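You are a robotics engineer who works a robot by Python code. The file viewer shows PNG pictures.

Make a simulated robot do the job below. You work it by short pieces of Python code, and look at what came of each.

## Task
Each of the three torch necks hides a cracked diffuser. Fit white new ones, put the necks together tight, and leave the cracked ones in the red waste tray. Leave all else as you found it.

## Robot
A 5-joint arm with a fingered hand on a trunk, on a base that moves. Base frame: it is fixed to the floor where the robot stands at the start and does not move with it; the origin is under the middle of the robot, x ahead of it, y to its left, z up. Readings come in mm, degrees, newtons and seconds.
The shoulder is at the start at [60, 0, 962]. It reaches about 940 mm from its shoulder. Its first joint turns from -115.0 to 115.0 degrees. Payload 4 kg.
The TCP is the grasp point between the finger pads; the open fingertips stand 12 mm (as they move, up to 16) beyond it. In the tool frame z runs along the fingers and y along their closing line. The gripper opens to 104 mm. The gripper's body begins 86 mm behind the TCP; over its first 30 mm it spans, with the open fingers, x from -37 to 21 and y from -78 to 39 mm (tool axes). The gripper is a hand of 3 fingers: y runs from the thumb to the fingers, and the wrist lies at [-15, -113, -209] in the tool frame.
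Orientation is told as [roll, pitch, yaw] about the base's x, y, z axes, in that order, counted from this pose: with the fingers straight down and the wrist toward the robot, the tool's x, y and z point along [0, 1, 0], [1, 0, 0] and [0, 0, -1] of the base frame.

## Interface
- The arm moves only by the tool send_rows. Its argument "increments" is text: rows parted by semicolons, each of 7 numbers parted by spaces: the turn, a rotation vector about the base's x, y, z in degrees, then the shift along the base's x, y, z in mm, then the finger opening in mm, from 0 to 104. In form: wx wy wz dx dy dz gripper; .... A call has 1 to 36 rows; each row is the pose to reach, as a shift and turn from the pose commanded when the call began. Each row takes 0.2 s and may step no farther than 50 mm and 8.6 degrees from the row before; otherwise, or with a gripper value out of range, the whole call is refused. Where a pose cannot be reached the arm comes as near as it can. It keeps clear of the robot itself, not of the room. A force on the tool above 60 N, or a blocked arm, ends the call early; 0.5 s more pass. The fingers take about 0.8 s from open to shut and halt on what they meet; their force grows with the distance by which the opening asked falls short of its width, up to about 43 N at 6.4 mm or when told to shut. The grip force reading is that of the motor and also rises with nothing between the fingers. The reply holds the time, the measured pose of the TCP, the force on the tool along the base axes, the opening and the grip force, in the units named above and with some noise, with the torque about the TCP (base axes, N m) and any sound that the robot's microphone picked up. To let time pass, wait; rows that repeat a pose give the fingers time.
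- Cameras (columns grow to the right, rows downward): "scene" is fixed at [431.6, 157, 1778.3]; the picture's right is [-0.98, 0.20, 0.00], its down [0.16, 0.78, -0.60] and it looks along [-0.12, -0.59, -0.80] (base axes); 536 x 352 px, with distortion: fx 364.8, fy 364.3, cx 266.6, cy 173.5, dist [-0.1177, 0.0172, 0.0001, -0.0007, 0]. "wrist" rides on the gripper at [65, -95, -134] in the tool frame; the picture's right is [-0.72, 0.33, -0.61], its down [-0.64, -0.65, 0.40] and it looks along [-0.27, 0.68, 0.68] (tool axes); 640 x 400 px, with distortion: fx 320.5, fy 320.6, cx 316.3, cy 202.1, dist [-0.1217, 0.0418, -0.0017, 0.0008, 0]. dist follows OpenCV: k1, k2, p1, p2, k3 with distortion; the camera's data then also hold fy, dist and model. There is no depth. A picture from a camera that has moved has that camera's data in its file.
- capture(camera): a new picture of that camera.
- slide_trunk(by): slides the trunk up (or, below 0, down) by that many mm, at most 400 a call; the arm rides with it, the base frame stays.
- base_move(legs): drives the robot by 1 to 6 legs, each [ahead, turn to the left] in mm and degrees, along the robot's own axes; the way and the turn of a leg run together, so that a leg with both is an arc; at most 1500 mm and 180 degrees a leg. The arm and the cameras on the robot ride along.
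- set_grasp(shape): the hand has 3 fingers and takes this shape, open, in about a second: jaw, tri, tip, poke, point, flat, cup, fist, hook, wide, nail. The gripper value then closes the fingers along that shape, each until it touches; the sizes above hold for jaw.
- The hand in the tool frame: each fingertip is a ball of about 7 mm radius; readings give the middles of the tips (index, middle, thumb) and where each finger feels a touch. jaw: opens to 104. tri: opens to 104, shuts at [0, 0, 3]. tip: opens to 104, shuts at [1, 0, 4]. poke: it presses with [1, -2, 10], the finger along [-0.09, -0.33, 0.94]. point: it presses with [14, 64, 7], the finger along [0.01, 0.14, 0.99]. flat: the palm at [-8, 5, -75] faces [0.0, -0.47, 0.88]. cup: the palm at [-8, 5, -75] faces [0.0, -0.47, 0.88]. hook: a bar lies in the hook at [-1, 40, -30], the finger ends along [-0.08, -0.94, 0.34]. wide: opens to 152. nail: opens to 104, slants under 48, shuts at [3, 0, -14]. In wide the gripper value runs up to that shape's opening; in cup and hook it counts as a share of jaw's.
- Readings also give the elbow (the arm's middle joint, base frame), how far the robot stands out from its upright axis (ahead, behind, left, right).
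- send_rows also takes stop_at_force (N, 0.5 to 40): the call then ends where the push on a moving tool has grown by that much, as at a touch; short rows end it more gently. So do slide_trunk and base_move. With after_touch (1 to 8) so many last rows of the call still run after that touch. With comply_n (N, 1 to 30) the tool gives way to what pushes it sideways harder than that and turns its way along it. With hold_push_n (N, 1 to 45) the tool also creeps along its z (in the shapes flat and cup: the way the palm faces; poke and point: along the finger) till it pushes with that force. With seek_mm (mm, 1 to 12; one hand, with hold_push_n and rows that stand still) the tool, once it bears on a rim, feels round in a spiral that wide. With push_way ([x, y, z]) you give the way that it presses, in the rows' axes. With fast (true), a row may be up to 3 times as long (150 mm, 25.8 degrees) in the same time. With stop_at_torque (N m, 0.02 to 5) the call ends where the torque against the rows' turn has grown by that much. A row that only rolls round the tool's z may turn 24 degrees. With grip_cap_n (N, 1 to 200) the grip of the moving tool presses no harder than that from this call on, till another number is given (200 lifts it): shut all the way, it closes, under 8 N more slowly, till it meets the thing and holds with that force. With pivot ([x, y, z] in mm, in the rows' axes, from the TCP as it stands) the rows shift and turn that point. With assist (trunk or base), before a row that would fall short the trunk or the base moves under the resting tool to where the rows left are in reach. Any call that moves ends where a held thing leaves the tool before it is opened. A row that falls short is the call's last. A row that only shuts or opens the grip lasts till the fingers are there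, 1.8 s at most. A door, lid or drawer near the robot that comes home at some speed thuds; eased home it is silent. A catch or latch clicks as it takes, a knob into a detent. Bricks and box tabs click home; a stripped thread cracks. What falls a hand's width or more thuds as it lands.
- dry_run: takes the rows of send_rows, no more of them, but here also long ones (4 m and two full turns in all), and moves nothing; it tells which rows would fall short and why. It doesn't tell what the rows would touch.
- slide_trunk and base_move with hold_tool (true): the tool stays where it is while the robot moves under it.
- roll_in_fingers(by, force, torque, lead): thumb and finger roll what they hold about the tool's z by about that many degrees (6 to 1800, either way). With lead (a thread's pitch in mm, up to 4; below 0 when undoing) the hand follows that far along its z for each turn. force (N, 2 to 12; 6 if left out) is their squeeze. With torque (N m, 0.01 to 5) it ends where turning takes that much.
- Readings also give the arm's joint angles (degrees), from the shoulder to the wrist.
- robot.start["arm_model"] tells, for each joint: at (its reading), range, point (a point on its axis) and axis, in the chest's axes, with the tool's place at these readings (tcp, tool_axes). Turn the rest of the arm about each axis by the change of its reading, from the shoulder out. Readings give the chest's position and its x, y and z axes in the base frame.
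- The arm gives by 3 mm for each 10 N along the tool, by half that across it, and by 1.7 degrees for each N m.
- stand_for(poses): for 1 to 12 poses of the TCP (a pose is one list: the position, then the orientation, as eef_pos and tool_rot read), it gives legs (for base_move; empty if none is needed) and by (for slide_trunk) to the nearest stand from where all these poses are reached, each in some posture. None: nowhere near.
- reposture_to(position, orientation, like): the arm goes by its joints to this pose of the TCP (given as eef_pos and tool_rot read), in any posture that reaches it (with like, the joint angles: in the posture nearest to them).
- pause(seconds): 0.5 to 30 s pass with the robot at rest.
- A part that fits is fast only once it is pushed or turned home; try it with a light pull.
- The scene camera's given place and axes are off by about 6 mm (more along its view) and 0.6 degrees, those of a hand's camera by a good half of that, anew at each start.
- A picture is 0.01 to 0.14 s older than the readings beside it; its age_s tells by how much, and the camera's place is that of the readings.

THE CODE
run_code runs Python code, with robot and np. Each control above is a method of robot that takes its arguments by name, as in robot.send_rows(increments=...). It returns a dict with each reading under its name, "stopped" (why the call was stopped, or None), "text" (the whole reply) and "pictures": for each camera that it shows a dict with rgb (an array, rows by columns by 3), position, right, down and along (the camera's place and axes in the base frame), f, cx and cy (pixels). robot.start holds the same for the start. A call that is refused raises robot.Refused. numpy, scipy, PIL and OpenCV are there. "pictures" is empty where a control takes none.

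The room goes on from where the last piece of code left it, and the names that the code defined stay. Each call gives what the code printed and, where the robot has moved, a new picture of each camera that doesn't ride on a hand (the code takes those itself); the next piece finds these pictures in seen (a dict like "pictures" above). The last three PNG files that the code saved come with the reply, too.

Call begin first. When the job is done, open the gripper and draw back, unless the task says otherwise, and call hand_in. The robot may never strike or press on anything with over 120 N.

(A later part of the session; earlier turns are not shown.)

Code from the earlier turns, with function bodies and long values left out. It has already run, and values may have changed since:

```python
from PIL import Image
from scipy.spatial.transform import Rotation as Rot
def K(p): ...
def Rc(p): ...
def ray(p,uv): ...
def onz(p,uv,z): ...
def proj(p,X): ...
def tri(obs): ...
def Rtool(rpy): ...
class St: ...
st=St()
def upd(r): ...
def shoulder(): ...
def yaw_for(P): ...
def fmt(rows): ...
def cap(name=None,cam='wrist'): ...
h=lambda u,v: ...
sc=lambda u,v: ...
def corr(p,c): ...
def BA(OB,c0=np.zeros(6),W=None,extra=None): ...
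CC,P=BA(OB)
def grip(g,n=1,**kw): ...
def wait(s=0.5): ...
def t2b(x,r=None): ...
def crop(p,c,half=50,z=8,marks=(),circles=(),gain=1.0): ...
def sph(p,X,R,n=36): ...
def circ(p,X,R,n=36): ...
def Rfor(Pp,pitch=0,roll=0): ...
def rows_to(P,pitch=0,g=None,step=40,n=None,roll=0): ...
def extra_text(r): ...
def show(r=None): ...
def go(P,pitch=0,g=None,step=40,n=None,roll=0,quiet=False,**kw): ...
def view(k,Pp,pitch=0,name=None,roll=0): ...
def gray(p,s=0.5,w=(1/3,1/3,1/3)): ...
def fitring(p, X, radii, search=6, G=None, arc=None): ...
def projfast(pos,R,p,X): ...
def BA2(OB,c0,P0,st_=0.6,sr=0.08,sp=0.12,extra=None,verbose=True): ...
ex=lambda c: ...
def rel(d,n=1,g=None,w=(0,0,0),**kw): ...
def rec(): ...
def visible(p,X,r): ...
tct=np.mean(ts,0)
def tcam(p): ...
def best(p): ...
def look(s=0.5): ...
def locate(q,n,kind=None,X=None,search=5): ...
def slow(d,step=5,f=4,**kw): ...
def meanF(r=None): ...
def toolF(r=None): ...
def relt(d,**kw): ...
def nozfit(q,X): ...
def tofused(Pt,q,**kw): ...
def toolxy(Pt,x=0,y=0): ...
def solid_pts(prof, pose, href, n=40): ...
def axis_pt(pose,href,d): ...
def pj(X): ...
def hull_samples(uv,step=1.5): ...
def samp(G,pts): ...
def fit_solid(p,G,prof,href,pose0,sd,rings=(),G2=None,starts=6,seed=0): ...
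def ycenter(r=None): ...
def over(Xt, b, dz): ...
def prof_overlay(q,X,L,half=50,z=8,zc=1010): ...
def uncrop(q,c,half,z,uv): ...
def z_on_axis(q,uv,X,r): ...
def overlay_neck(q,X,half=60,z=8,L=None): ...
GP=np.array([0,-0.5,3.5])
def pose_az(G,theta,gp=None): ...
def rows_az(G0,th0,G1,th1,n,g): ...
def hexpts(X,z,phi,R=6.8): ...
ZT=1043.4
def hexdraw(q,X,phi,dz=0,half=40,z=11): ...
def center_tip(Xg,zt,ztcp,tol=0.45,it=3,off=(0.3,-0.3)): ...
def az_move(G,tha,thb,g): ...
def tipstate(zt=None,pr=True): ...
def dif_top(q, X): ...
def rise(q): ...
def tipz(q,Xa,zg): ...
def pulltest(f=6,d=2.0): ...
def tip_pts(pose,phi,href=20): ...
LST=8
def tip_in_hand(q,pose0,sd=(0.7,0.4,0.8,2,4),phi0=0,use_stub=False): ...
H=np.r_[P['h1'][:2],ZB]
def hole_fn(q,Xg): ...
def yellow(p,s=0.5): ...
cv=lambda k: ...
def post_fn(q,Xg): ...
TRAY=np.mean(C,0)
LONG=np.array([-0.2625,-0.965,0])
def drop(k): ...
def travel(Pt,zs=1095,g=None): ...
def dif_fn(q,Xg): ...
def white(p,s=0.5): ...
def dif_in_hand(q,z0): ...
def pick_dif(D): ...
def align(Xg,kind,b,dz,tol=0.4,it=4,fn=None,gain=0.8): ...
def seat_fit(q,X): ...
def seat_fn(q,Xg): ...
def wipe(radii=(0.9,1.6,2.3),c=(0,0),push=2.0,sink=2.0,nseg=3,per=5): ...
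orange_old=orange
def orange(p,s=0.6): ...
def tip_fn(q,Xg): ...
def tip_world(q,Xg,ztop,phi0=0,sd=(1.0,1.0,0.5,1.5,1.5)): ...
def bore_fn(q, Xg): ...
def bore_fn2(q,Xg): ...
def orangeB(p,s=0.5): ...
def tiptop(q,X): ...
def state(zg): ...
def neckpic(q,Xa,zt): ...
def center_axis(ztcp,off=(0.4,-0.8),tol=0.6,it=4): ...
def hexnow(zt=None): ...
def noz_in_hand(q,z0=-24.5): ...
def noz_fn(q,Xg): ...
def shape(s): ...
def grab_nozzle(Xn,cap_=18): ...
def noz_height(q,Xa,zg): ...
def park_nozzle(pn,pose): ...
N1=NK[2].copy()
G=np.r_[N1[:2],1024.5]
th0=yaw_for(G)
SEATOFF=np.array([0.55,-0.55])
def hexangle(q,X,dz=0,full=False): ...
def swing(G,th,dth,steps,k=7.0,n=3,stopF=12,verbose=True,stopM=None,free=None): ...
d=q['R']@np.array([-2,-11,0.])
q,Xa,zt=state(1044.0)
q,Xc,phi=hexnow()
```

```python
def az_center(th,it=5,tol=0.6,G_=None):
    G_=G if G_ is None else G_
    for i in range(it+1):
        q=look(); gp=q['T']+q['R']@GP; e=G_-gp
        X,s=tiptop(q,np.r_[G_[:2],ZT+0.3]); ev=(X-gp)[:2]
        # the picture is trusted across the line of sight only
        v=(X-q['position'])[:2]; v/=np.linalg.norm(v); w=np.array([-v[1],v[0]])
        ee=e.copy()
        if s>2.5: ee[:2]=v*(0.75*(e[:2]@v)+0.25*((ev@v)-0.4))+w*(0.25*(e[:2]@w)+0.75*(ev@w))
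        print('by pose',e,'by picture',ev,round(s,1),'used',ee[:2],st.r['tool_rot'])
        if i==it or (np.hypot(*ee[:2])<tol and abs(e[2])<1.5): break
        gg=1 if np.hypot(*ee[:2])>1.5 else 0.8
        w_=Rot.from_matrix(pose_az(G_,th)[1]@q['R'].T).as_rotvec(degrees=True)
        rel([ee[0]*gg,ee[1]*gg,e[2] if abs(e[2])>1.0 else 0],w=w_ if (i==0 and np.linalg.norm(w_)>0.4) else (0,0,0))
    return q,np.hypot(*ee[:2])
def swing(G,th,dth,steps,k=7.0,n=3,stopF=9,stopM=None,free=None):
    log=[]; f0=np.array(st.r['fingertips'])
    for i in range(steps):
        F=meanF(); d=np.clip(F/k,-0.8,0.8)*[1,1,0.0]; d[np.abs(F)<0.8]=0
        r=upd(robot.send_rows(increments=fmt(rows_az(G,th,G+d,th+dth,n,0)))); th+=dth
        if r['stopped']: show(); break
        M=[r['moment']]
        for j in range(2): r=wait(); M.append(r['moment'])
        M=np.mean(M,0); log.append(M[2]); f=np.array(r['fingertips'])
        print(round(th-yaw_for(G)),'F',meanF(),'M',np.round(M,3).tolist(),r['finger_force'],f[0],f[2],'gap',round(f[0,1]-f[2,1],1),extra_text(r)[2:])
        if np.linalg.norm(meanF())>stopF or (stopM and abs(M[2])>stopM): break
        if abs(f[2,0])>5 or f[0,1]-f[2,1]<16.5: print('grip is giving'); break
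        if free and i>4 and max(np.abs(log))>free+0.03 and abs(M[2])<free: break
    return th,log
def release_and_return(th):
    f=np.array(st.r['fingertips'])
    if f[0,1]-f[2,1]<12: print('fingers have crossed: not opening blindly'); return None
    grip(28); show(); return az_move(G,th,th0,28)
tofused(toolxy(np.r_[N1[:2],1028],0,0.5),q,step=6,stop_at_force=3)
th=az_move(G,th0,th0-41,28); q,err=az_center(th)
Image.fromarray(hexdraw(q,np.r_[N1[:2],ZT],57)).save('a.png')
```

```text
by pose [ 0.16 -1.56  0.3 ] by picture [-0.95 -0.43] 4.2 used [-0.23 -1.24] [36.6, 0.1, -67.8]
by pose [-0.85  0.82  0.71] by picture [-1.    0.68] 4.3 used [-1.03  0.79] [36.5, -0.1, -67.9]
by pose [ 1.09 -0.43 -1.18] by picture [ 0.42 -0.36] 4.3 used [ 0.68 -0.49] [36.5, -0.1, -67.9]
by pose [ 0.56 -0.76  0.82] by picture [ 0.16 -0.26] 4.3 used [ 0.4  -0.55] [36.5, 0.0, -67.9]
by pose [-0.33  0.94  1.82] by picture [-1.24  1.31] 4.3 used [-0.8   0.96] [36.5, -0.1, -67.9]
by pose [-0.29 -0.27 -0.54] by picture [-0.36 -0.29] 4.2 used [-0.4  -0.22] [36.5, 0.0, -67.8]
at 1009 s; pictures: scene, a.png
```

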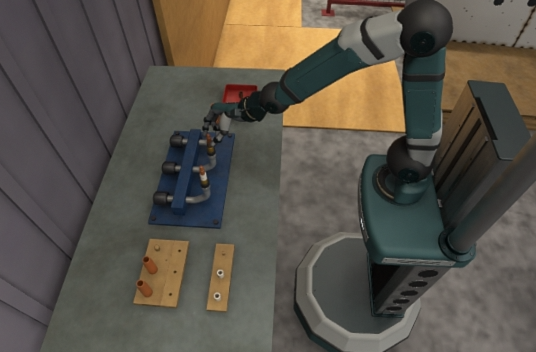

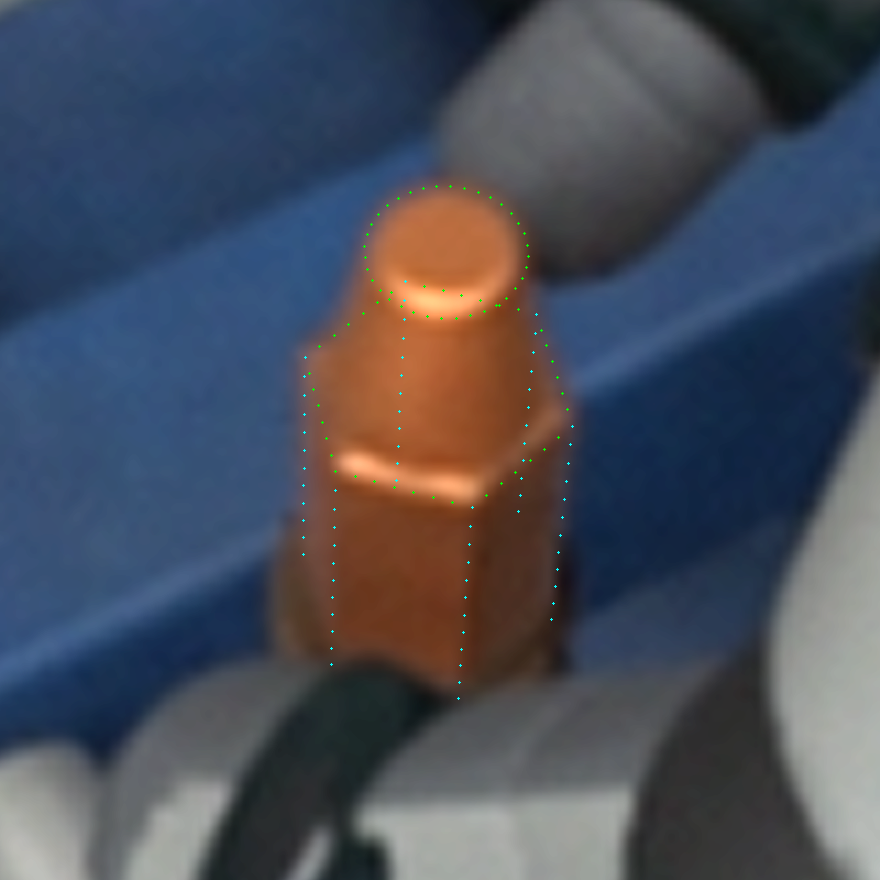

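```python
def swing(G,th,dth,steps,k=8.0,n=3,stopF=9,stopM=None,free=None):
    log=[]; eb=np.zeros(3)
    for i in range(steps):
        p=cap(); q=best(p); e=G-(q['T']+q['R']@GP); e[2]=0
        yv=q['R'][:,1]; e=e-yv*(e@yv); eb=0.5*eb+0.5*e      # along the pinch line the force decides
        F=meanF()*[1,1,0]; d=np.clip(F/k*(np.linalg.norm(F)>0.8)+0.5*eb,-0.8,0.8); d[2]=0
        r=upd(robot.send_rows(increments=fmt(rows_az(G,th,G+d,th+dth,n,0)))); th+=dth
        if r['stopped']: show(); break
        M=[r['moment']]
        for j in range(2): r=wait(); M.append(r['moment'])
        M=np.mean(M,0); log.append(M[2]); f=np.array(r['fingertips'])
        print(round(th-yaw_for(G)),'e',e[:2],'F',meanF(),'Mz',round(M[2],3),r['finger_force'],f[0],f[2],'gap',round(f[0,1]-f[2,1],1),extra_text(r)[2:])
        if np.linalg.norm(meanF())>stopF or (stopM and abs(M[2])>stopM): break
        if abs(f[2,0])>5 or f[0,1]-f[2,1]<16.5: print('grip is giving'); break
        if free and i>4 and max(np.abs(log))>free+0.03 and abs(M[2])<free: break
    return th,log
grip(0,grip_cap_n=33); r=wait(); show(); print(toolF(),r['fingertips'])
th,log=swing(G,th,5,14,free=0.04)
th=release_and_return(th)
if th is not None:
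    q,Xc,phi=hexnow(); Image.fromarray(hexdraw(q,Xc,phi)).save('a.png')
```

```text
t 1010.8 pos [440.5, -535.4, 1028.0] rot [36.6, -0.2, -67.8] F [2.0, -0.2, -0.1] M [-0.05, -0.05, -0.02] w 3.1 ff 32.9 mean force: [1.9, -0.21, -0.07] touch: [[1.3, 5.6, 4.4], -, [-0.6, -7.8, 2.1]]
[1.3  0.91 1.06] [[0.4, 8.2, 3.6], [-9.0, -3.0, -57.2], [-0.2, -10.6, 1.8]]
-36 e [0.12 0.05] F [3.49 1.81 0.01] Mz -0.037 33.2 [0.4 8.2 3.6] [ -0.2 -10.6   1.8] gap 18.8 []
-31 e [0.56 0.29] F [-0.21  1.11 -0.26] Mz -0.05 32.9 [0.4 8.2 3.6] [ -0.2 -10.6   1.8] gap 18.8 []
-26 e [-0.67 -0.42] F [-0.62 -1.84  0.27] Mz -0.037 32.9 [0.4 8.2 3.6] [ -0.2 -10.6   1.8] gap 18.8 []
-21 e [-0.28 -0.21] F [-0.49 -1.46 -0.02] Mz -0.043 32.9 [0.4 8.2 3.6] [  1.4 -11.1   2. ] gap 19.3 []
-16 e [-0.03 -0.03] F [ 0.38 -1.72  0.09] Mz -0.017 32.8 [0.4 8.2 3.6] [  1.1 -11.6   2.4] gap 19.8 []
-11 e [0.55 0.59] F [-0.25 -2.28  0.19] Mz -0.01 33.2 [0.4 8.2 3.6] [ -0.6 -11.    2. ] gap 19.2 []
-6 e [-0.1  -0.12] F [-0.57  0.48  0.17] Mz -0.007 33.2 [0.4 8.2 3.6] [  0.6 -12.4   2. ] gap 20.6 []
-1 e [-0.37 -0.57] F [-0.59 -0.04  0.22] Mz -0.023 32.8 [0.4 8.2 3.6] [  0.6 -12.4   2. ] gap 20.6 []
4 e [0.24 0.45] F [-1.63 -2.38  0.38] Mz -0.02 32.9 [0.4 8.2 3.6] [  0.6 -12.4   2. ] gap 20.6 []
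9 e [-0.12 -0.28] F [ 2.18 -1.58  0.15] Mz 0.0 33.1 [0.4 8.2 3.6] [  0.5 -11.2   2.2] gap 19.4 []
14 e [0.05 0.14] F [-0.55  1.51  2.43] Mz -0.03 33.1 [0.4 8.2 3.6] [  0.  -12.1   1.4] gap 20.3 []
19 e [0.21 0.91] F [2.24 0.98 0.52] Mz 0.003 32.3 [0.4 8.2 3.6] [  0.  -12.1   1.4] gap 20.3 []
24 e [0.13 0.93] F [ 1.75 -0.27  0.27] Mz -0.003 32.9 [0.4 8.2 3.6] [  0.  -12.1   1.4] gap 20.3 []
29 e [0.07 1.2 ] F [ 1.82 -0.53  0.64] Mz -0.013 33.6 [0.4 8.2 3.6] [  0.  -12.1   1.4] gap 20.3 []
t 1040.3 pos [444.3, -532.8, 1028.8] rot [-21.8, 0.1, 2.0] F [0.1, 0.1, 0.3] M [-0.03, -0.01, -0.01] w 27.0 ff 0.1 mean force: [0.53, -0.27, 0.09]
phi 0.0 alpha 27.0 22 in tool [ -0.86  -0.7  -15.08]
at 1043 s; pictures: scene, a.png
```

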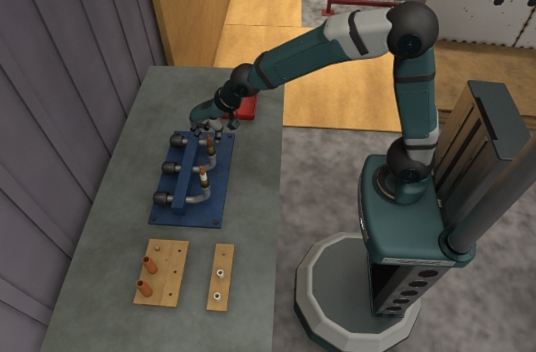

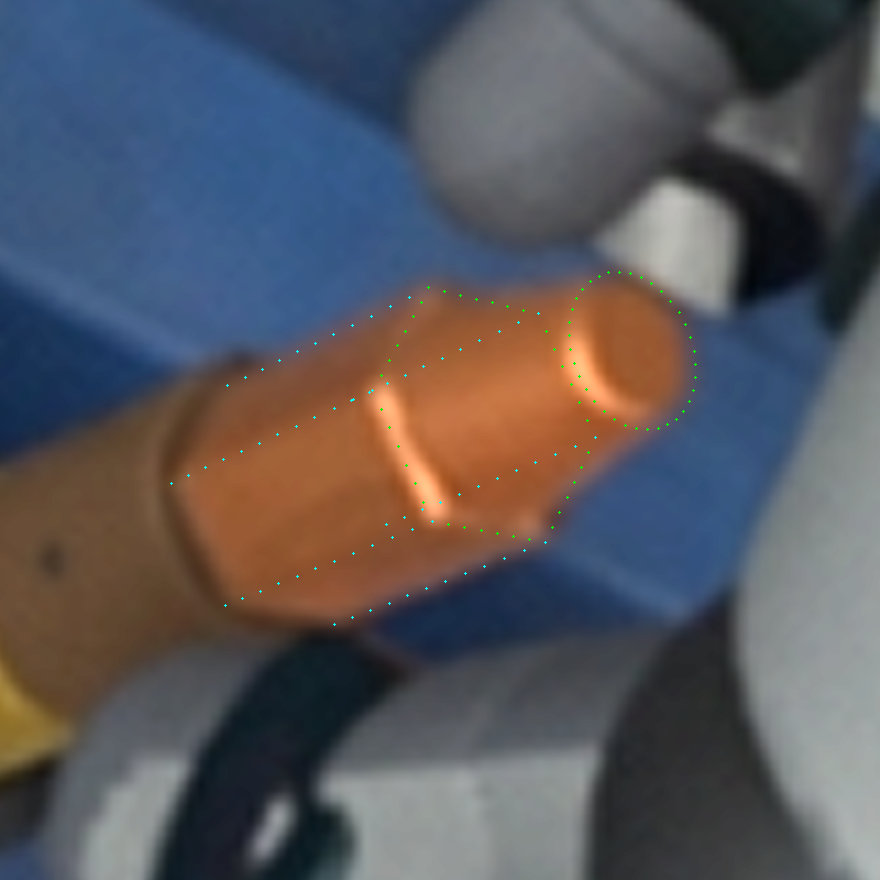

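```python
def unscrew(zt0,maxit=9):
    grip(24); center_axis(1042.5,it=3); q,Xa,zt=state(zt0); zb=zt; tcp=q['T'][2]; stall=0
    for i in range(maxit):
        if (zt-1.8)-q['T'][2]>1.5: rel([0,0,(zt-1.8)-q['T'][2]])
        z0=zt; r=upd(robot.roll_in_fingers(by=-240,force=9)); print(extra_text(r)[-3:],meanF())
        grip(24); q,Xa,zt=state(zt+0.7); print('   risen',round(zt-zb,2))
        e=q['R'].T@(Xa-q['T'])
        if np.hypot(e[0]-0.4,e[1]+0.8)>1.2: center_axis(zt-1.8,it=2); q,Xa,zt=state(zt)
        if zt-zb>3.0 and zt-z0<0.3: break
    return q,Xa,zt
q,Xa,zt=unscrew(1044.2)
Image.fromarray(neckpic(q,Xa,zt)).save('a.png')
```

```text
target-part [ -1.03  -0.07 -13.83] score 2.7 X-Xg [-0.92  0.57  0.  ]
target-part [ -0.17  -0.12 -26.69] score 2.8 X-Xg [-1.1   0.43  0.  ]
axis [ 442.51 -533.07] in tool [ 0.28 -0.94] tip z 1044.21 lat -0.18 scores 2.8 4.8 TCP z 1041.4
['fingers rolled: -97.0', 'strokes: 3', 'stopped: it turns too hard, or the strokes slip, at about 0.02 N m'] [-0.43  0.05  0.11]
axis [ 442.37 -533.3 ] in tool [-0.06 -1.22] tip z 1044.38 lat 0.02 scores 2.8 4.8 TCP z 1041.8
   risen 0.18
['fingers rolled: -113.0', 'strokes: 3', 'stopped: it turns too hard, or the strokes slip, at about 0.01 N m'] [-0.16 -0.19 -0.03]
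axis [ 442.42 -533.26] in tool [ 0.37 -1.07] tip z 1044.62 lat -0.02 scores 2.8 4.8 TCP z 1041.8
   risen 0.41
['mean force: [-0.07, -0.1, 0.12]', 'fingers rolled: -242.0', 'strokes: 8'] [-0.07 -0.1   0.12]
axis [ 442.48 -533.24] in tool [ 0.41 -1.04] tip z 1045.66 lat -0.14 scores 2.8 4.8 TCP z 1041.8
   risen 1.45
['fingers rolled: -66.0', 'strokes: 2', 'stopped: it turns too hard, or the strokes slip, at about 0.02 N m'] [-0.63  0.31  0.18]
axis [ 442.93 -533.85] in tool [ 0.19 -0.81] tip z 1045.82 lat -0.18 scores 2.8 4.8 TCP z 1044.1
   risen 1.61
['fingers rolled: -101.0', 'strokes: 3', 'stopped: it turns too hard, or the strokes slip, at about 0.01 N m'] [-1.09  0.63  0.31]
axis [ 442.78 -533.98] in tool [-0.   -0.88] tip z 1046.04 lat 0.12 scores 2.8 4.8 TCP z 1044.1
   risen 1.83
['fingers rolled: -135.0', 'strokes: 4', 'stopped: it turns too hard, or the strokes slip, at about 0.02 N m'] [0.25 0.17 0.19]
axis [ 443.04 -533.81] in tool [ 0.27 -0.72] tip z 1046.65 lat -0.28 scores 2.7 4.8 TCP z 1044.1
   risen 2.45
['fingers rolled: -104.0', 'strokes: 3', 'stopped: it turns too hard, or the strokes slip, at about 0.02 N m'] [ 1.91 -0.87  0.75]
axis [ 442.81 -533.88] in tool [ 0.11 -0.9 ] tip z 1046.95 lat -0.01 scores 2.8 4.8 TCP z 1044.1
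   risen 2.75
['fingers rolled: -177.0', 'strokes: 5', 'stopped: it turns too hard, or the strokes slip, at about 0.02 N m'] [ 0.22 -0.25  0.19]
axis [ 442.91 -533.84] in tool [ 0.19 -0.83] tip z 1047.69 lat -0.31 scores 2.8 4.8 TCP z 1044.1
   risen 3.49
['mean force: [-0.07, -0.12, 0.18]', 'fingers rolled: -238.0', 'strokes: 6'] [-0.07 -0.12  0.18]
axis [ 442.99 -532.48] in tool [ 0.26 -1.03] tip z 1047.35 lat -0.43 scores 2.7 4.8 TCP z 1045.6
   risen 3.14
at 1162 s; pictures: scene, a.png
```

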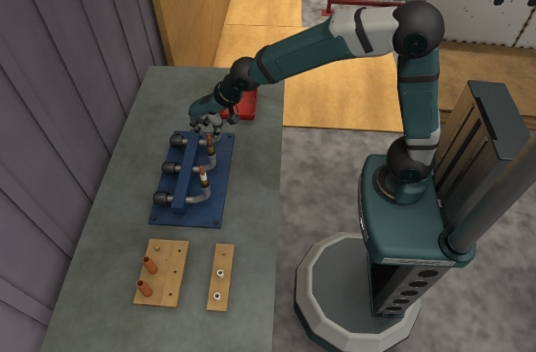

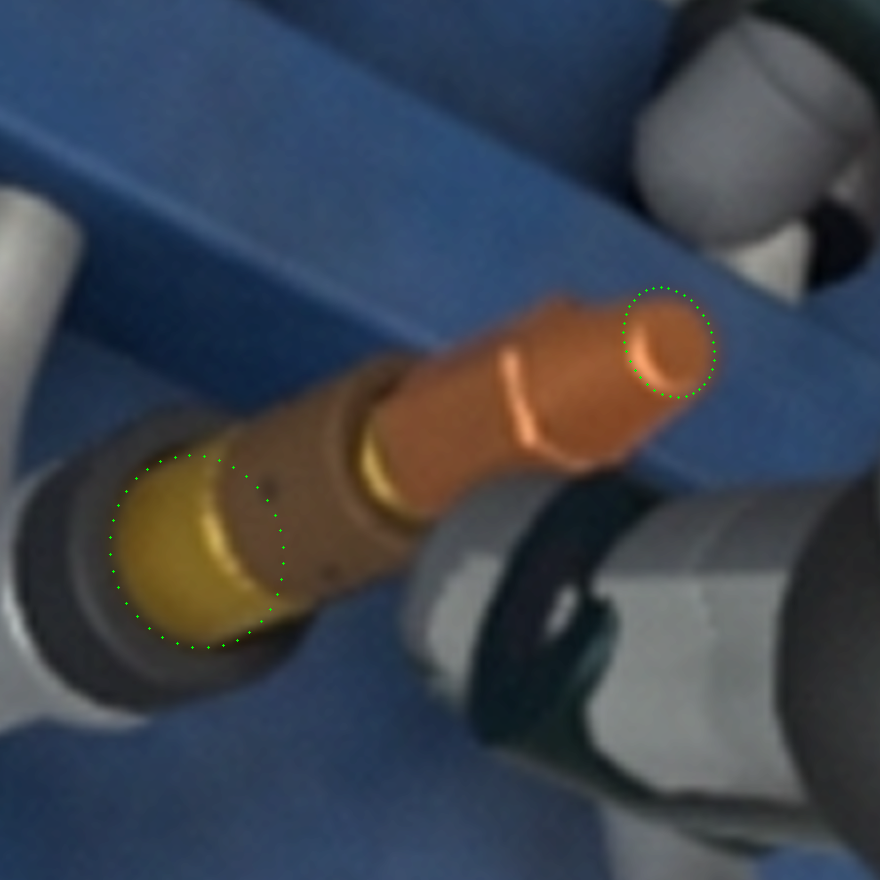

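```python
def take_tip(zt):
    grip(26); center_axis(zt-0.6-16.3,off=(0.4,-1.0),it=3); q=look()
    z0=q['T'][2]-(zt-0.6)   # tool z of the top
    grip(0,grip_cap_n=8); wait(1.0); show(); print(st.r['fingertips'],toolF())
    r=slow([0,0,4],step=0.8,f=2.5); wait(); show()
    if r['stopped'] or meanF()[2]<-1.5: return None
    r=slow([0,0,24],step=3,f=3); q=look(); show()
    t=st.r['touch']; y=(t[0][1]+t[2][1])/2
    xt,im=tip_in_hand(q,[0.6,y,z0+20,0,0],phi0=0,sd=(0.8,0.4,0.5,2,3)); Image.fromarray(im).save('a.png'); return xt
orange_cu=orange
def orange(p,s=0.6): return 0.6*orange_old(p,s)+0.4*orange_cu(p,s)
xt=take_tip(zt+0.3)
```

```text
target-part [  0.07  -0.   -30.91] score 2.7 X-Xg [-0.48  1.29  0.  ]
target-part [ -0.22  -0.43 -17.44] score 2.8 X-Xg [-0.52  0.67  0.  ]
t 1167.1 pos [444.8, -533.3, 1031.8] rot [0.0, -0.1, -26.7] F [0.8, -0.1, -0.3] M [0.01, -0.01, 0.0] w 10.7 ff 7.9 mean force: [-0.26, 0.16, 0.1] touch: [[0.3, 4.9, 3.0], -, [0.9, -6.9, 1.4]]
[[1.2, 10.6, 3.5], [-8.4, -3.3, -57.2], [0.8, -12.3, 1.8]] [ 0.03 -0.3  -0.1 ]
t 1168.9 pos [444.2, -532.6, 1035.2] rot [0.0, -0.1, -26.7] F [0.2, -0.8, -0.4] M [0.01, 0.01, -0.02] w 10.7 ff 7.9 mean force: [0.17, 0.27, 0.03] touch: [[0.4, 5.2, 3.7], -, [0.2, -6.1, 1.4]]
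t 1171.4 pos [443.7, -534.4, 1059.0] rot [-0.1, -0.1, -26.7] F [-0.5, 0.3, -0.3] M [0.02, -0.01, -0.02] w 10.7 ff 8.2 mean force: [-0.05, 0.09, -0.19] touch: [[0.3, 5.0, 2.8], -, [1.2, -6.7, 1.7]]
pose [-0.49  0.15  4.19  1.22  1.22  1.85] scores [-1100, -1096, -1096, -1096] top [ -0.91   0.58 -15.81] stub end [-0.11 -0.23 22.18]
at 1171 s; pictures: scene, a.png
```

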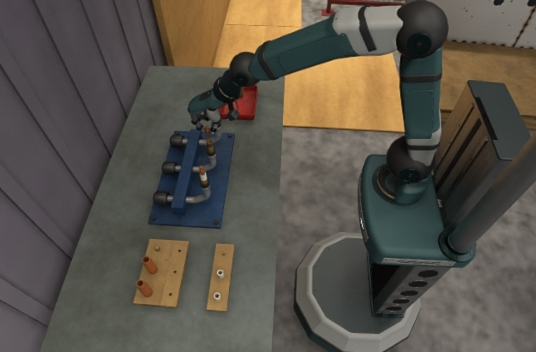

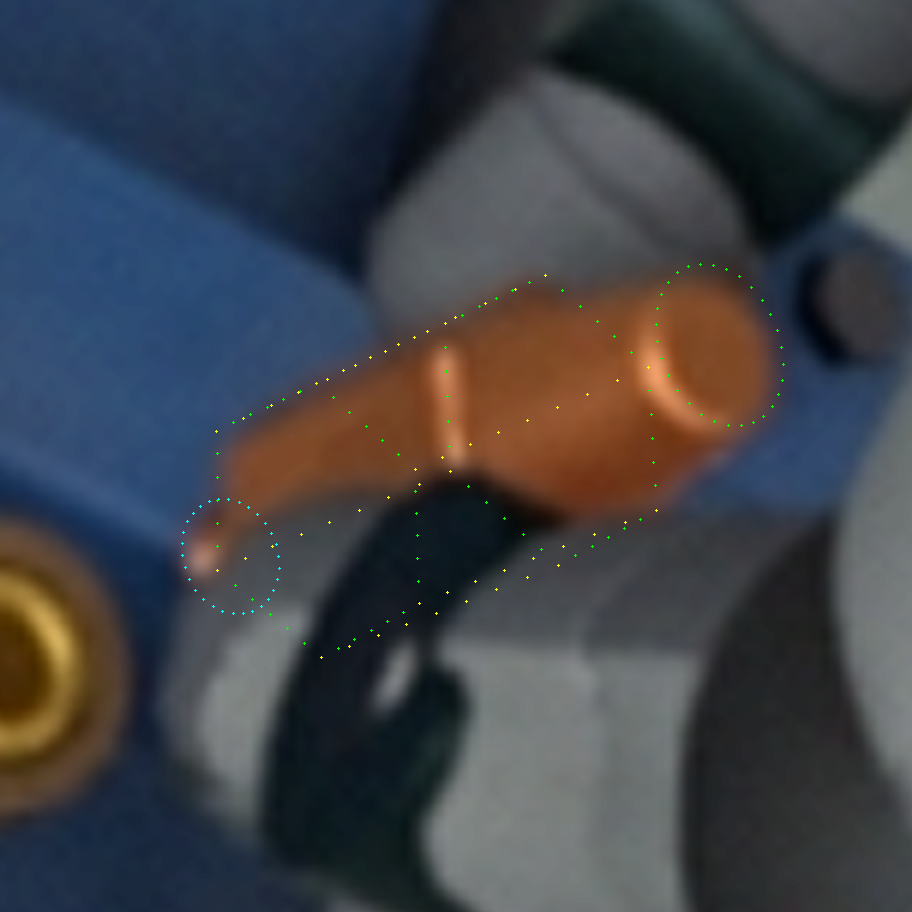

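```python
def park_tip(xt):
    stub=axis_pt(xt[:5],20,30+LST)+[-0.15,-0.55,0]
    travel(over(H,stub,14),zs=1090)
    q,X,e=align(H,'h',stub,14,it=1,tol=0.6)
    slow([e[0],e[1],e[2]+4],step=3,f=2)
    q,X,e=align(H,'h',stub,4,it=4,fn=hole_fn,tol=0.55)
    a=crop(q,proj(q,H+[0,0,15]),half=40,z=10,gain=1.5,circles=[(circ(q,X,3.65),(0,255,0))])
    r=slow([0,0,-16],step=1,f=2); show(); q=look(); b=q['T']+q['R']@stub-H; print('stub end',b,toolF())
    ok=b[2]<-6
    if ok: grip(26); slow([0,0,40],step=8,f=3); q=look()
    Image.fromarray(np.hstack([a,crop(q,proj(q,H+[0,0,15]),half=40,z=10,gain=1.5)])).save('a.png'); return ok
print(park_tip(xt))
```

```text
t 1177.6 pos [569.7, -301.0, 902.1] rot [-0.2, -0.3, -0.2] F [-0.2, -0.7, 0.1] M [0.06, -0.03, -0.03] w 8.8 ff 7.4 touch: [[0.3, 6.5, 3.8], -, [0.9, -6.4, 3.5]]
target-part [ -0.64   2.15 -14.91] score 4.3 X-Xg [-0.88 -0.48  0.  ]
target-part [  0.06  -0.11 -14.4 ] score 4.5 X-Xg [-0.32  0.27  0.  ]
target-part [ 0.75 -0.45 -4.72] score 3.7 X-Xg [-0.11  0.12  0.  ]
target-part [ 0.86 -0.44 -4.71] score 3.7 X-Xg [-0.01  0.08  0.  ]
target-part [-0.19  0.84 -4.43] score 4.0 X-Xg [-1.1  -0.69  0.  ]
target-part [-0.21  0.79 -4.43] score 4.3 X-Xg [-1.11 -0.74  0.  ]
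target-part [ 0.49 -0.45 -4.22] score 3.7 X-Xg [-0.34  0.08  0.  ]
t 1186.4 pos [571.0, -297.1, 886.6] rot [0.0, 0.2, -0.2] F [0.2, 0.1, 0.9] M [0.04, -0.01, 0.03] w 10.4 ff 7.6 touch: [[1.2, 6.6, 3.2], -, [1.4, -5.3, 2.9]] stopped in row 9: the force on the tool changed by as much as was asked; the commanded pose now lies on the row's line, as far along as the tool got
stub end [ 0.1   1.03 -1.09] [ 0.25 -0.14 -0.96]
False
at 1187 s; pictures: scene, a.png
```

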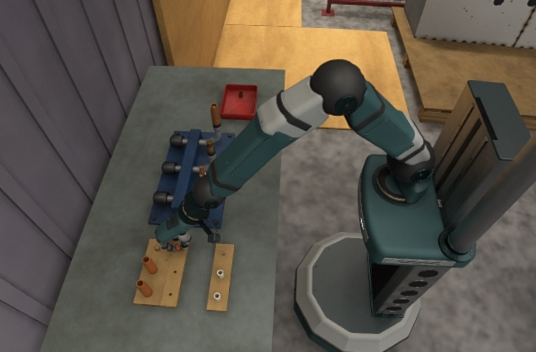

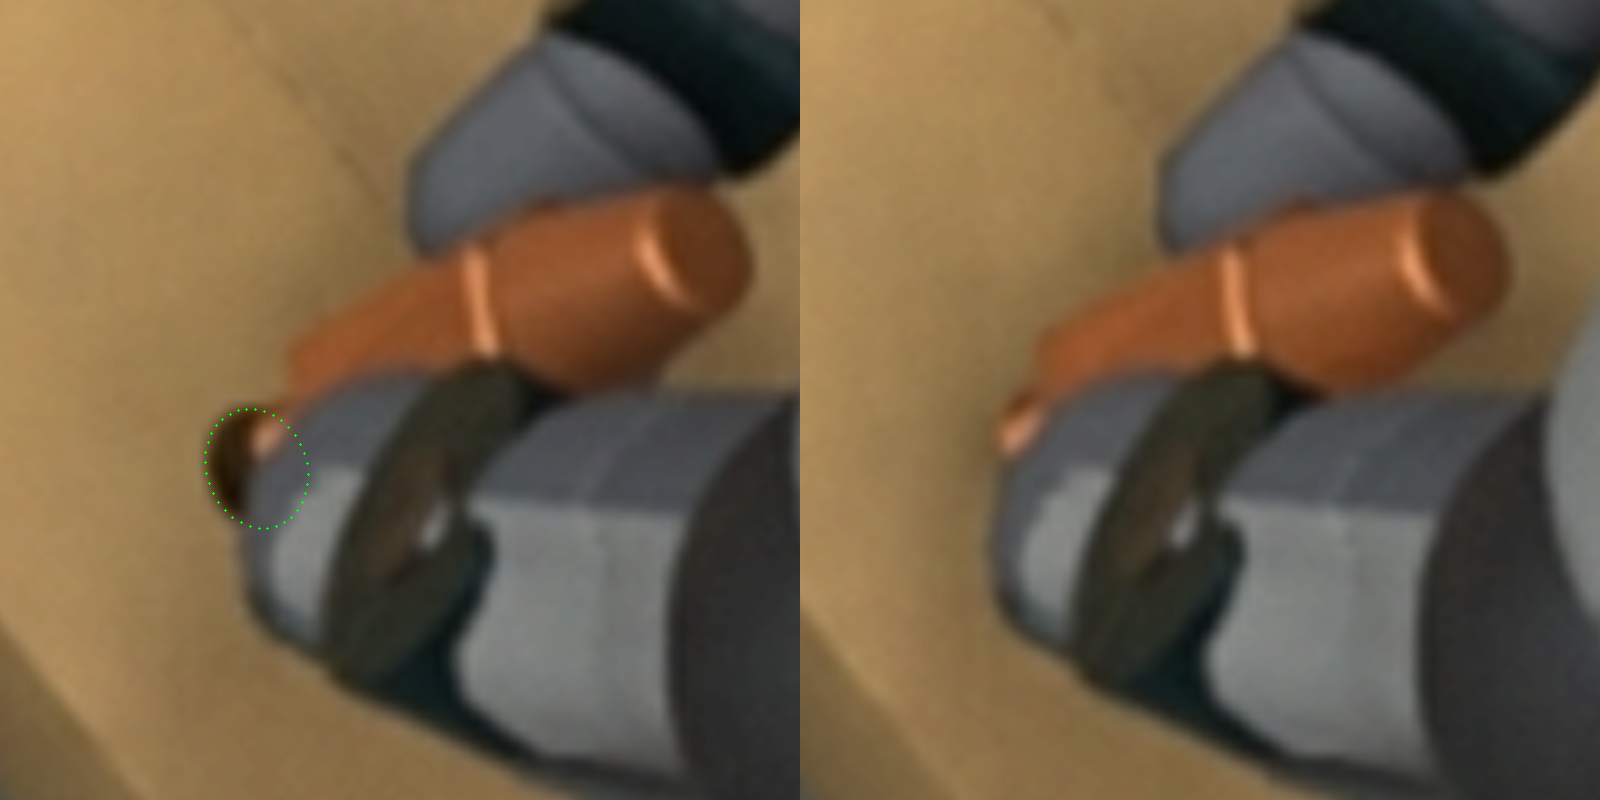

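```python
stub=axis_pt(xt[:5],20,30+LST)+[-0.15,-0.55,0]
ok=wipe(radii=(0.5,1.2,1.9),c=(-0.2,-1.1),push=1.5,sink=1.8); print(ok)
if ok:
    r=slow([0,0,-9],step=1,f=2.5); show()
q=look(); b=q['T']+q['R']@stub-H; print('stub end',b,toolF())
if b[2]<-6: grip(26); slow([0,0,40],step=8,f=3); q=look()
Image.fromarray(crop(q,proj(q,H+[0,0,15]),half=40,z=10,gain=1.5)).save('a.png')
```

```text
0.5 0 [570.2, -297.2, 883.8] [0.7, -0.7, -0.5] [0.7, 6.1, 4.6] [0.5, -6.5, 2.2] None
True
t 1190.7 pos [569.6, -299.2, 876.4] rot [0.0, 0.1, -0.2] F [0.4, -0.1, 0.8] M [0.01, 0.0, -0.02] w 10.4 ff 7.8 touch: [[1.2, 6.2, 4.0], -, [1.2, -6.1, 2.2]]
stub end [ -1.12   0.06 -10.5 ] [-0.05  0.14 -2.01]
at 1195 s; pictures: scene, a.png
```

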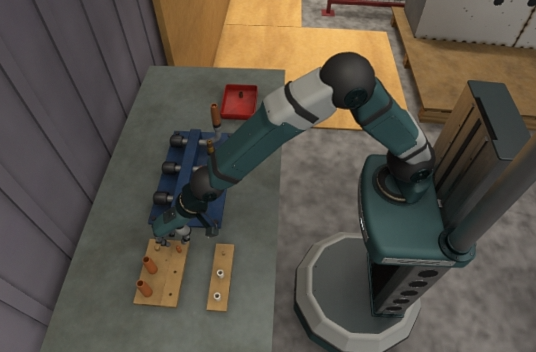

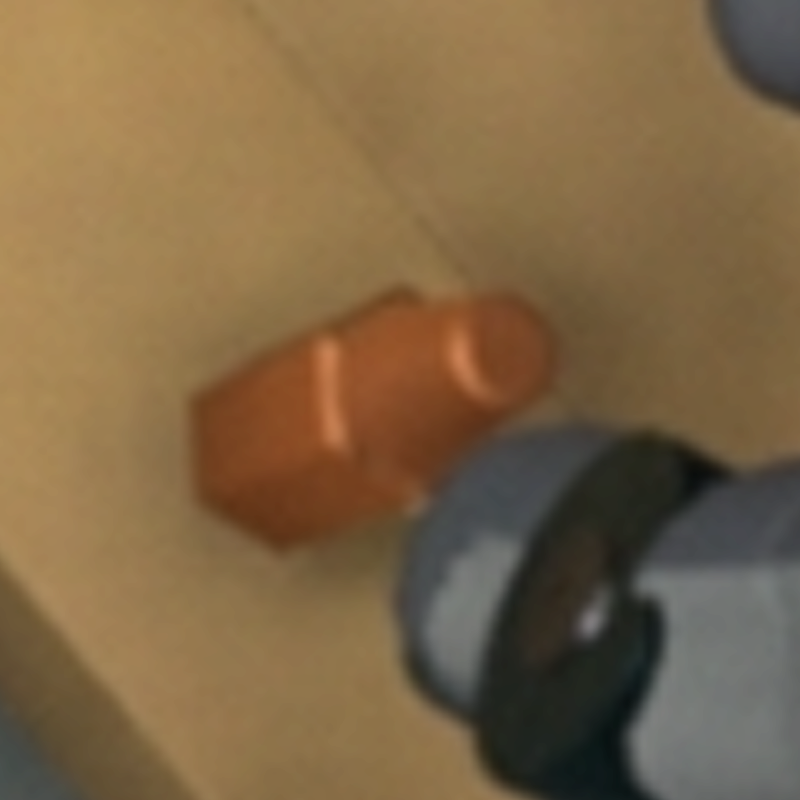

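```python
def remove_old(k):
    Q=N1.copy(); travel(Q+[0,0,30],zs=1090,g=32)
    q=look(); X,s=post_fn(q,Q); print('post',X-Q,s); tofused(toolxy(np.r_[X[:2],1011.3],0,0.7),q,step=6,stop_at_force=3)
    q,X,e=align(Q,'q',np.array([0.3,-0.8,0]),-3.4,fn=post_fn,it=3,tol=0.6)
    grip(0,grip_cap_n=6); wait(1.0); show(); print(st.r['fingertips'],toolF())
    r=slow([0,0,27],step=1.5,f=3); q=look(); show()
    a=crop(q,proj(q,Q),half=40,z=10,gain=1.8); Image.fromarray(a).save('a.png')
    if r['stopped'] or st.r['touch'][0] is None: return False
    Tt=TRAY+LONG*(35-35*k); travel([Tt[0],Tt[1],930],zs=1095)
    r=drop(k)
    if not r['stopped']: return False
    grip(30); slow([0,0,45],step=8,f=3); q=look(); show()
    Image.fromarray(q['rgb']).resize((1280,800),Image.LANCZOS).save('b.png'); return True
print(remove_old(1))
```

```text
t 1200.8 pos [440.9, -534.1, 1043.0] rot [-0.4, 0.1, -26.7] F [-0.4, 0.1, -0.4] M [0.02, -0.02, -0.02] w 30.2 ff 0.1
post [-1.1   1.19  0.  ] 8.60096878110494
target-part [-0.26 -2.51  2.  ] score 8.4 X-Xg [-0.58 -0.7   0.  ]
target-part [ 0.22 -0.23  1.65] score 9.0 X-Xg [-0.29 -0.91  0.  ]
t 1207.2 pos [443.7, -533.4, 1013.9] rot [0.1, -0.3, -27.2] F [0.9, 0.1, -1.0] M [0.0, 0.02, 0.0] w 10.1 ff 6.2 mean force: [0.16, 0.01, -0.12] touch: [[1.2, 5.2, 3.6], -, [0.1, -8.7, 2.6]]
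[[0.9, 11.2, 3.7], [-8.2, -3.4, -58.8], [-0.4, -14.6, 3.5]] [0.08 0.14 0.12]
t 1211.8 pos [443.1, -536.1, 1040.1] rot [0.1, -0.3, -27.2] F [-0.1, -0.1, 0.7] M [-0.01, -0.03, 0.01] w 7.8 ff 6.0 mean force: [0.29, 0.32, 0.3] touch: [[1.6, 7.5, 3.7], -, [-0.2, -8.4, 3.9]]
t 1218.6 pos [316.3, -849.6, 929.2] rot [0.1, 0.0, -58.8] F [0.2, 0.3, 0.1] M [-0.03, 0.02, 0.0] w 9.4 ff 6.0 touch: [[1.0, 7.0, 3.8], -, [0.3, -8.9, 2.2]]
t 1219.3 pos [317.5, -844.8, 900.0] rot [0.1, 0.0, -58.8] F [0.1, 0.0, 0.5] M [0.02, 0.0, -0.03] w 9.4 ff 5.7 touch: [[0.4, 5.3, 4.1], -, [0.3, -9.5, 3.2]]
t 1221.3 pos [314.8, -845.7, 878.0] rot [0.1, 0.0, -58.8] F [0.4, 0.2, 0.7] M [0.02, -0.01, -0.01] w 9.4 ff 5.9 touch: [[0.6, 6.8, 4.6], -, [-0.2, -9.1, 2.6]]
t 1223.8 pos [317.0, -845.9, 871.7] rot [0.1, -0.1, -58.8] F [0.9, -1.0, 0.2] M [-0.03, 0.0, -0.03] w 9.4 ff 6.0 touch: [[1.3, 5.7, 3.9], -, [-0.3, -8.7, 2.5]] stopped in row 10: the force on the tool changed by as much as was asked; the commanded pose now lies on the row's line, as far along as the tool got
t 1224.3 pos [317.0, -845.9, 871.7] rot [0.1, -0.1, -58.8] F [0.4, -1.5, 0.6] M [-0.03, -0.02, -0.01] w 9.4 ff 5.8 mean force: [0.25, 0.1, 0.85] touch: [[1.7, 6.1, 3.8], -, [0.4, -9.6, 3.2]]
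t 1228.5 pos [316.5, -846.4, 915.7] rot [0.1, 0.0, -58.8] F [-1.0, 0.3, 0.3] M [0.0, 0.02, -0.02] w 29.1 ff 0.0 mean force: [-0.33, -0.54, -0.28]
True
at 1229 s; pictures: scene, a.png, b.png
```

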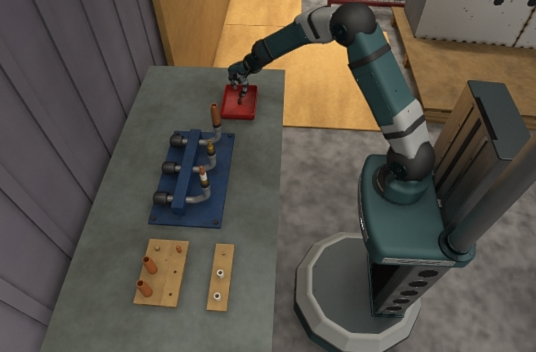

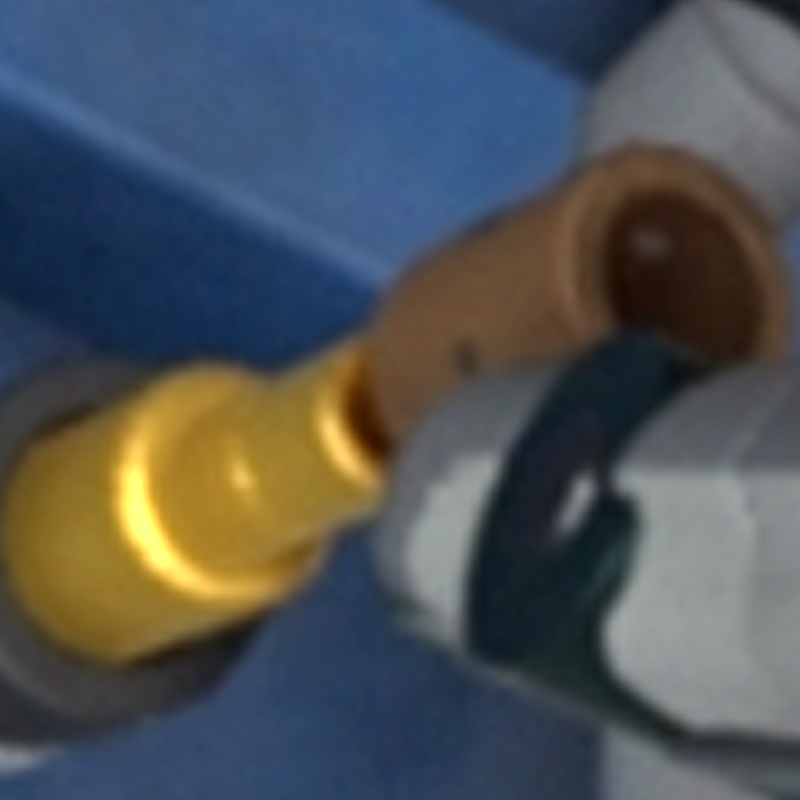

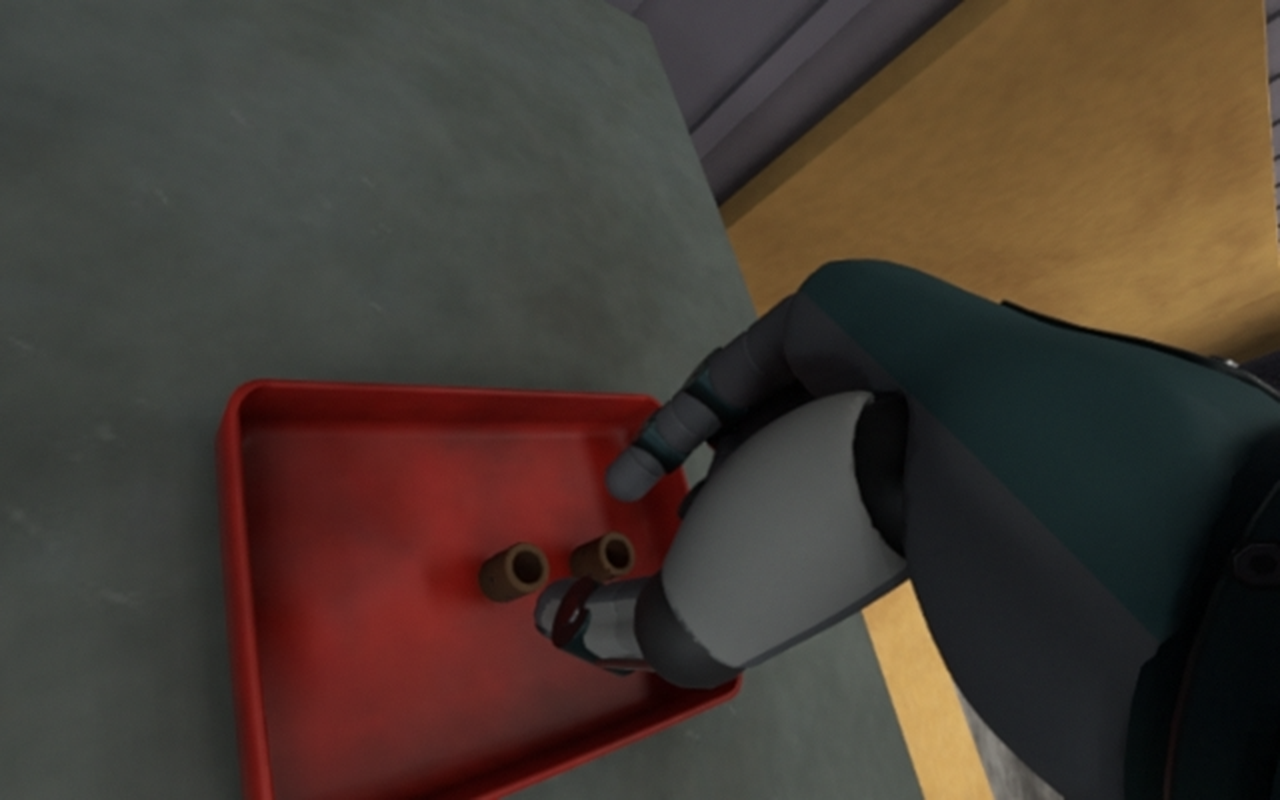

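```python
def along_ray(b,dz):
    d=b-tct; return b+d/d[2]*dz
def fetch_new(dn):
    D=P[dn].copy(); travel(D+[0,0,25],zs=1095,g=32)
    q,z0=pick_dif(D); pd,im=dif_in_hand(q,z0); Image.fromarray(im).save('a.png')
    if st.r['touch'][0] is None: return None
    return pd
def approach_post(pd):
    global SEATOFF
    Q=N1.copy(); db=along_ray(axis_pt(pd,7,19),1.3)
    travel(over(Q,db,24),zs=1085)
    q=look(); pd,im=dif_in_hand(q,axis_pt(pd,7,0)[2]); db=along_ray(axis_pt(pd,7,19),1.3)
    q,X,e=align(Q,'q',db,24,fn=post_fn,it=1,tol=0.7)
    Xa,s=seat_fit(q,Q); SEATOFF=(X-Xa)[:2]; print('seat off',SEATOFF,s)
    slow([e[0],e[1],e[2]+4.5],step=4,f=2); show()
    q,X,e=align(Q,'q',db,4,fn=seat_fn,it=4,tol=0.5)
    r=slow([0,0,-10],step=1,f=2); show(); q=look(); X,s=seat_fn(q,Q); B=q['T']+q['R']@db; print('bottom',B-X,toolF())
    c=(onz(q,proj(q,X),B[2])-B)[:2]; print('offset if touching',c)
    Image.fromarray(crop(q,proj(q,Q),half=45,z=9,gain=1.5)).save('b.png')
    return db,B-X,c,r['stopped']
pd=fetch_new('d2')
if pd is not None: db,b,c,stp=approach_post(pd)
```

```text
t 1237.9 pos [469.3, -208.9, 907.2] rot [-0.1, -0.2, 10.1] F [-0.9, 0.3, 0.8] M [-0.02, 0.03, 0.01] w 30.0 ff 0.1
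target-part [ 0.08 -0.63  2.62] score 8.6 X-Xg [-0.94  0.57  0.  ]
target-part [ 0.03 -0.6   2.61] score 8.6 X-Xg [-0.99  0.58  0.  ]
target-part [0.1  0.27 2.82] score 8.4 X-Xg [ 0.2  -0.33  0.  ]
t 1244.6 pos [470.8, -208.8, 879.1] rot [-0.1, -0.2, 10.1] F [1.3, 0.7, -0.5] M [-0.02, 0.0, -0.01] w 9.1 ff 5.1 mean force: [1.93, 0.36, -0.05] touch: [[1.3, 5.5, 5.6], -, [0.2, -8.7, 2.8]]
[[1.2, 9.8, 5.1], [-8.0, -2.0, -59.0], [0.7, -14.6, 2.6]] [0.02 1.96 0.06]
t 1247.9 pos [469.8, -209.7, 904.8] rot [-0.1, -0.2, 10.1] F [0.0, -0.2, -1.4] M [-0.02, 0.0, -0.02] w 9.1 ff 5.7 mean force: [0.19, 0.0, -0.26] touch: [[1.3, 4.8, 4.6], -, [0.1, -9.7, 2.8]]
touch 0.7000000000000001 -2.1249999999999996 pose [ 0.28 -2.68  4.88  2.79 -0.34] score -808 top [ 0.32 -2.34 -2.11] bottom [ 0.21 -3.22 15.87]
t 1254.4 pos [445.3, -533.3, 1056.1] rot [0.0, -0.2, -26.9] F [-0.3, 0.1, 0.2] M [0.02, 0.0, -0.01] w 9.0 ff 6.0 touch: [[1.2, 4.9, 4.1], -, [-0.7, -10.7, 2.6]]
touch 0.55 -2.475 pose [ 0.53 -3.26  4.18  4.25 -0.21] score -971 top [ 0.55 -2.74 -2.8 ] bottom [ 0.49 -4.07 15.15]
target-part [  1.32  -1.46 -24.2 ] score 8.5 X-Xg [-0.19  0.51  0.  ]
target-part [  0.39  -0.54 -24.91] score 8.2 X-Xg [0.09 0.16 0.  ]
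seat off [ 0.35 -0.48] 2.8070776904573904
t 1258.1 pos [446.9, -534.0, 1036.8] rot [0.0, -0.2, -26.9] F [0.0, 0.1, -0.1] M [-0.03, 0.0, -0.02] w 9.0 ff 6.2 touch: [[1.0, 4.5, 4.1], -, [-0.3, -9.3, 2.4]]
target-part [-1.45  0.19 -4.3 ] score 2.7 X-Xg [-1.07  0.82  0.  ]
target-part [-0.34  0.09 -4.12] score 2.7 X-Xg [-0.35  0.21  0.  ]
t 1261.8 pos [444.3, -534.8, 1027.6] rot [-0.1, -0.2, -26.9] F [-0.1, -0.5, -1.0] M [0.0, 0.03, -0.01] w 9.0 ff 6.2 touch: [[1.7, 4.1, 3.5], -, [-0.7, -10.4, 2.9]]
bottom [-0.16  0.74 -4.32] [ 0.17  0.24 -0.21]
offset if touching [ 1.68 -3.64]
at 1262 s; pictures: scene, a.png, b.png
```

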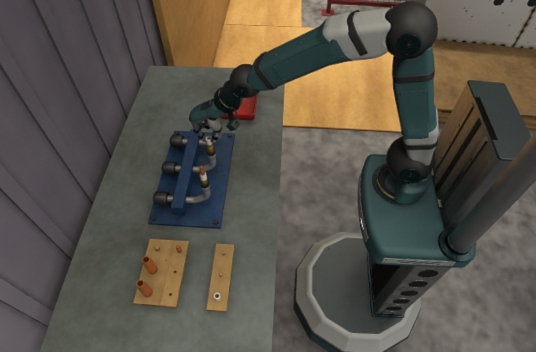

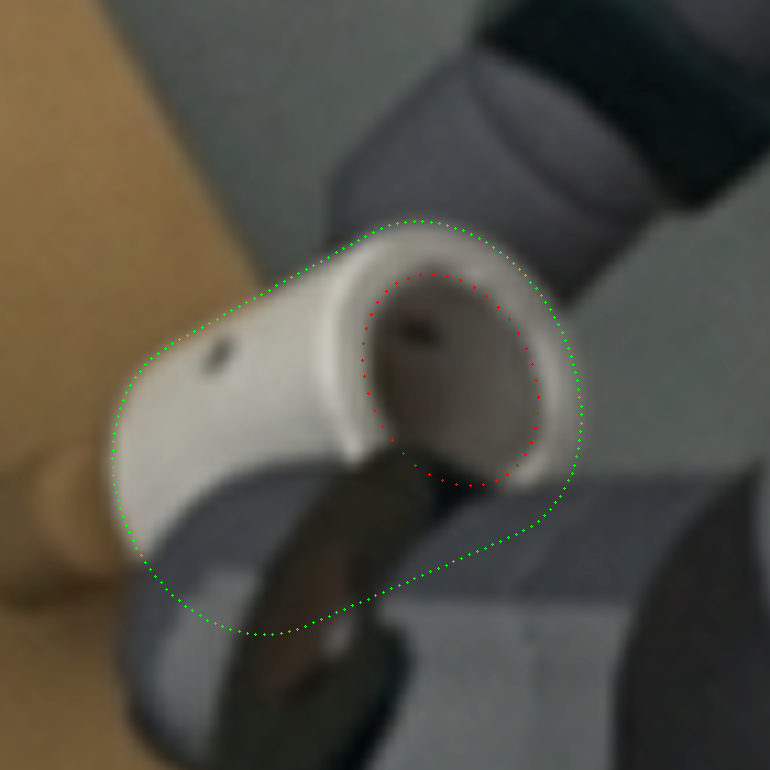

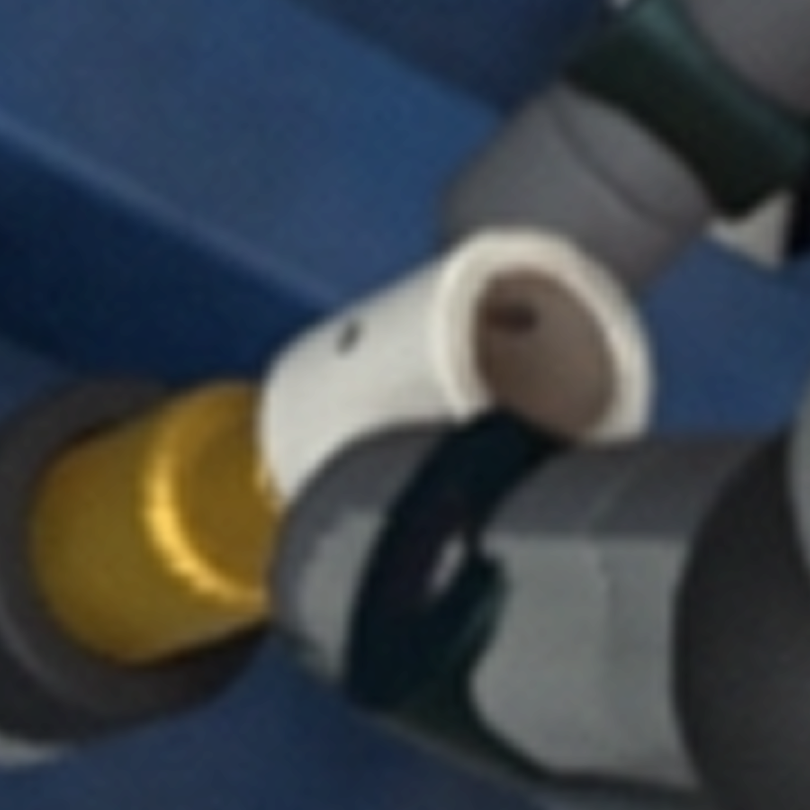

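```python
def seat_dif(db):
    Q=N1.copy()
    for i in range(4):
        q=look(); X,s=seat_fn(q,Q); b=q['T']+q['R']@db-X; print('bottom',b,meanF())
        if b[2]<-18.0 and i>0: break
        F=meanF(); d=np.clip(F/5,-0.8,0.8)*(np.linalg.norm(F[:2])>1.0)
        r=slow([d[0],d[1],-22.0-b[2]],step=1,f=3); show()
    if b[2]>-17: return False
    grip(30); slow([0,0,38],step=7,f=3); q=look(); Y,s=dif_fn(q,Q); print(Y-Q,s)
    a=crop(q,proj(q,Q-[0,0,10]),half=40,z=10,gain=1.4)
    S_=toolxy(Q,-55,-65); go([S_[0],S_[1],1075],step=20,quiet=True); q=look()
    Image.fromarray(np.hstack([a,crop(q,proj(q,Q-[0,0,14]),half=40,z=10,gain=1.4)])).save('a.png'); return True
print(seat_dif(db))
```

```text
bottom [-0.18  0.73 -4.32] [ 0.03  0.06 -0.08]
t 1267.0 pos [445.2, -534.4, 1012.6] rot [-0.1, -0.2, -26.9] F [0.8, 0.0, 0.9] M [0.01, -0.03, 0.0] w 9.1 ff 6.3 touch: [[0.8, 4.7, 4.0], -, [0.0, -9.8, 3.1]] stopped in row 18: the force on the tool changed by as much as was asked; the commanded pose now lies on the row's line, as far along as the tool got
bottom [ -0.56   0.35 -19.03] [ 0.5  -0.17  1.86]
[-0.1   0.14  0.  ] 8.022293878348147
True
at 1273 s; pictures: scene, a.png
```

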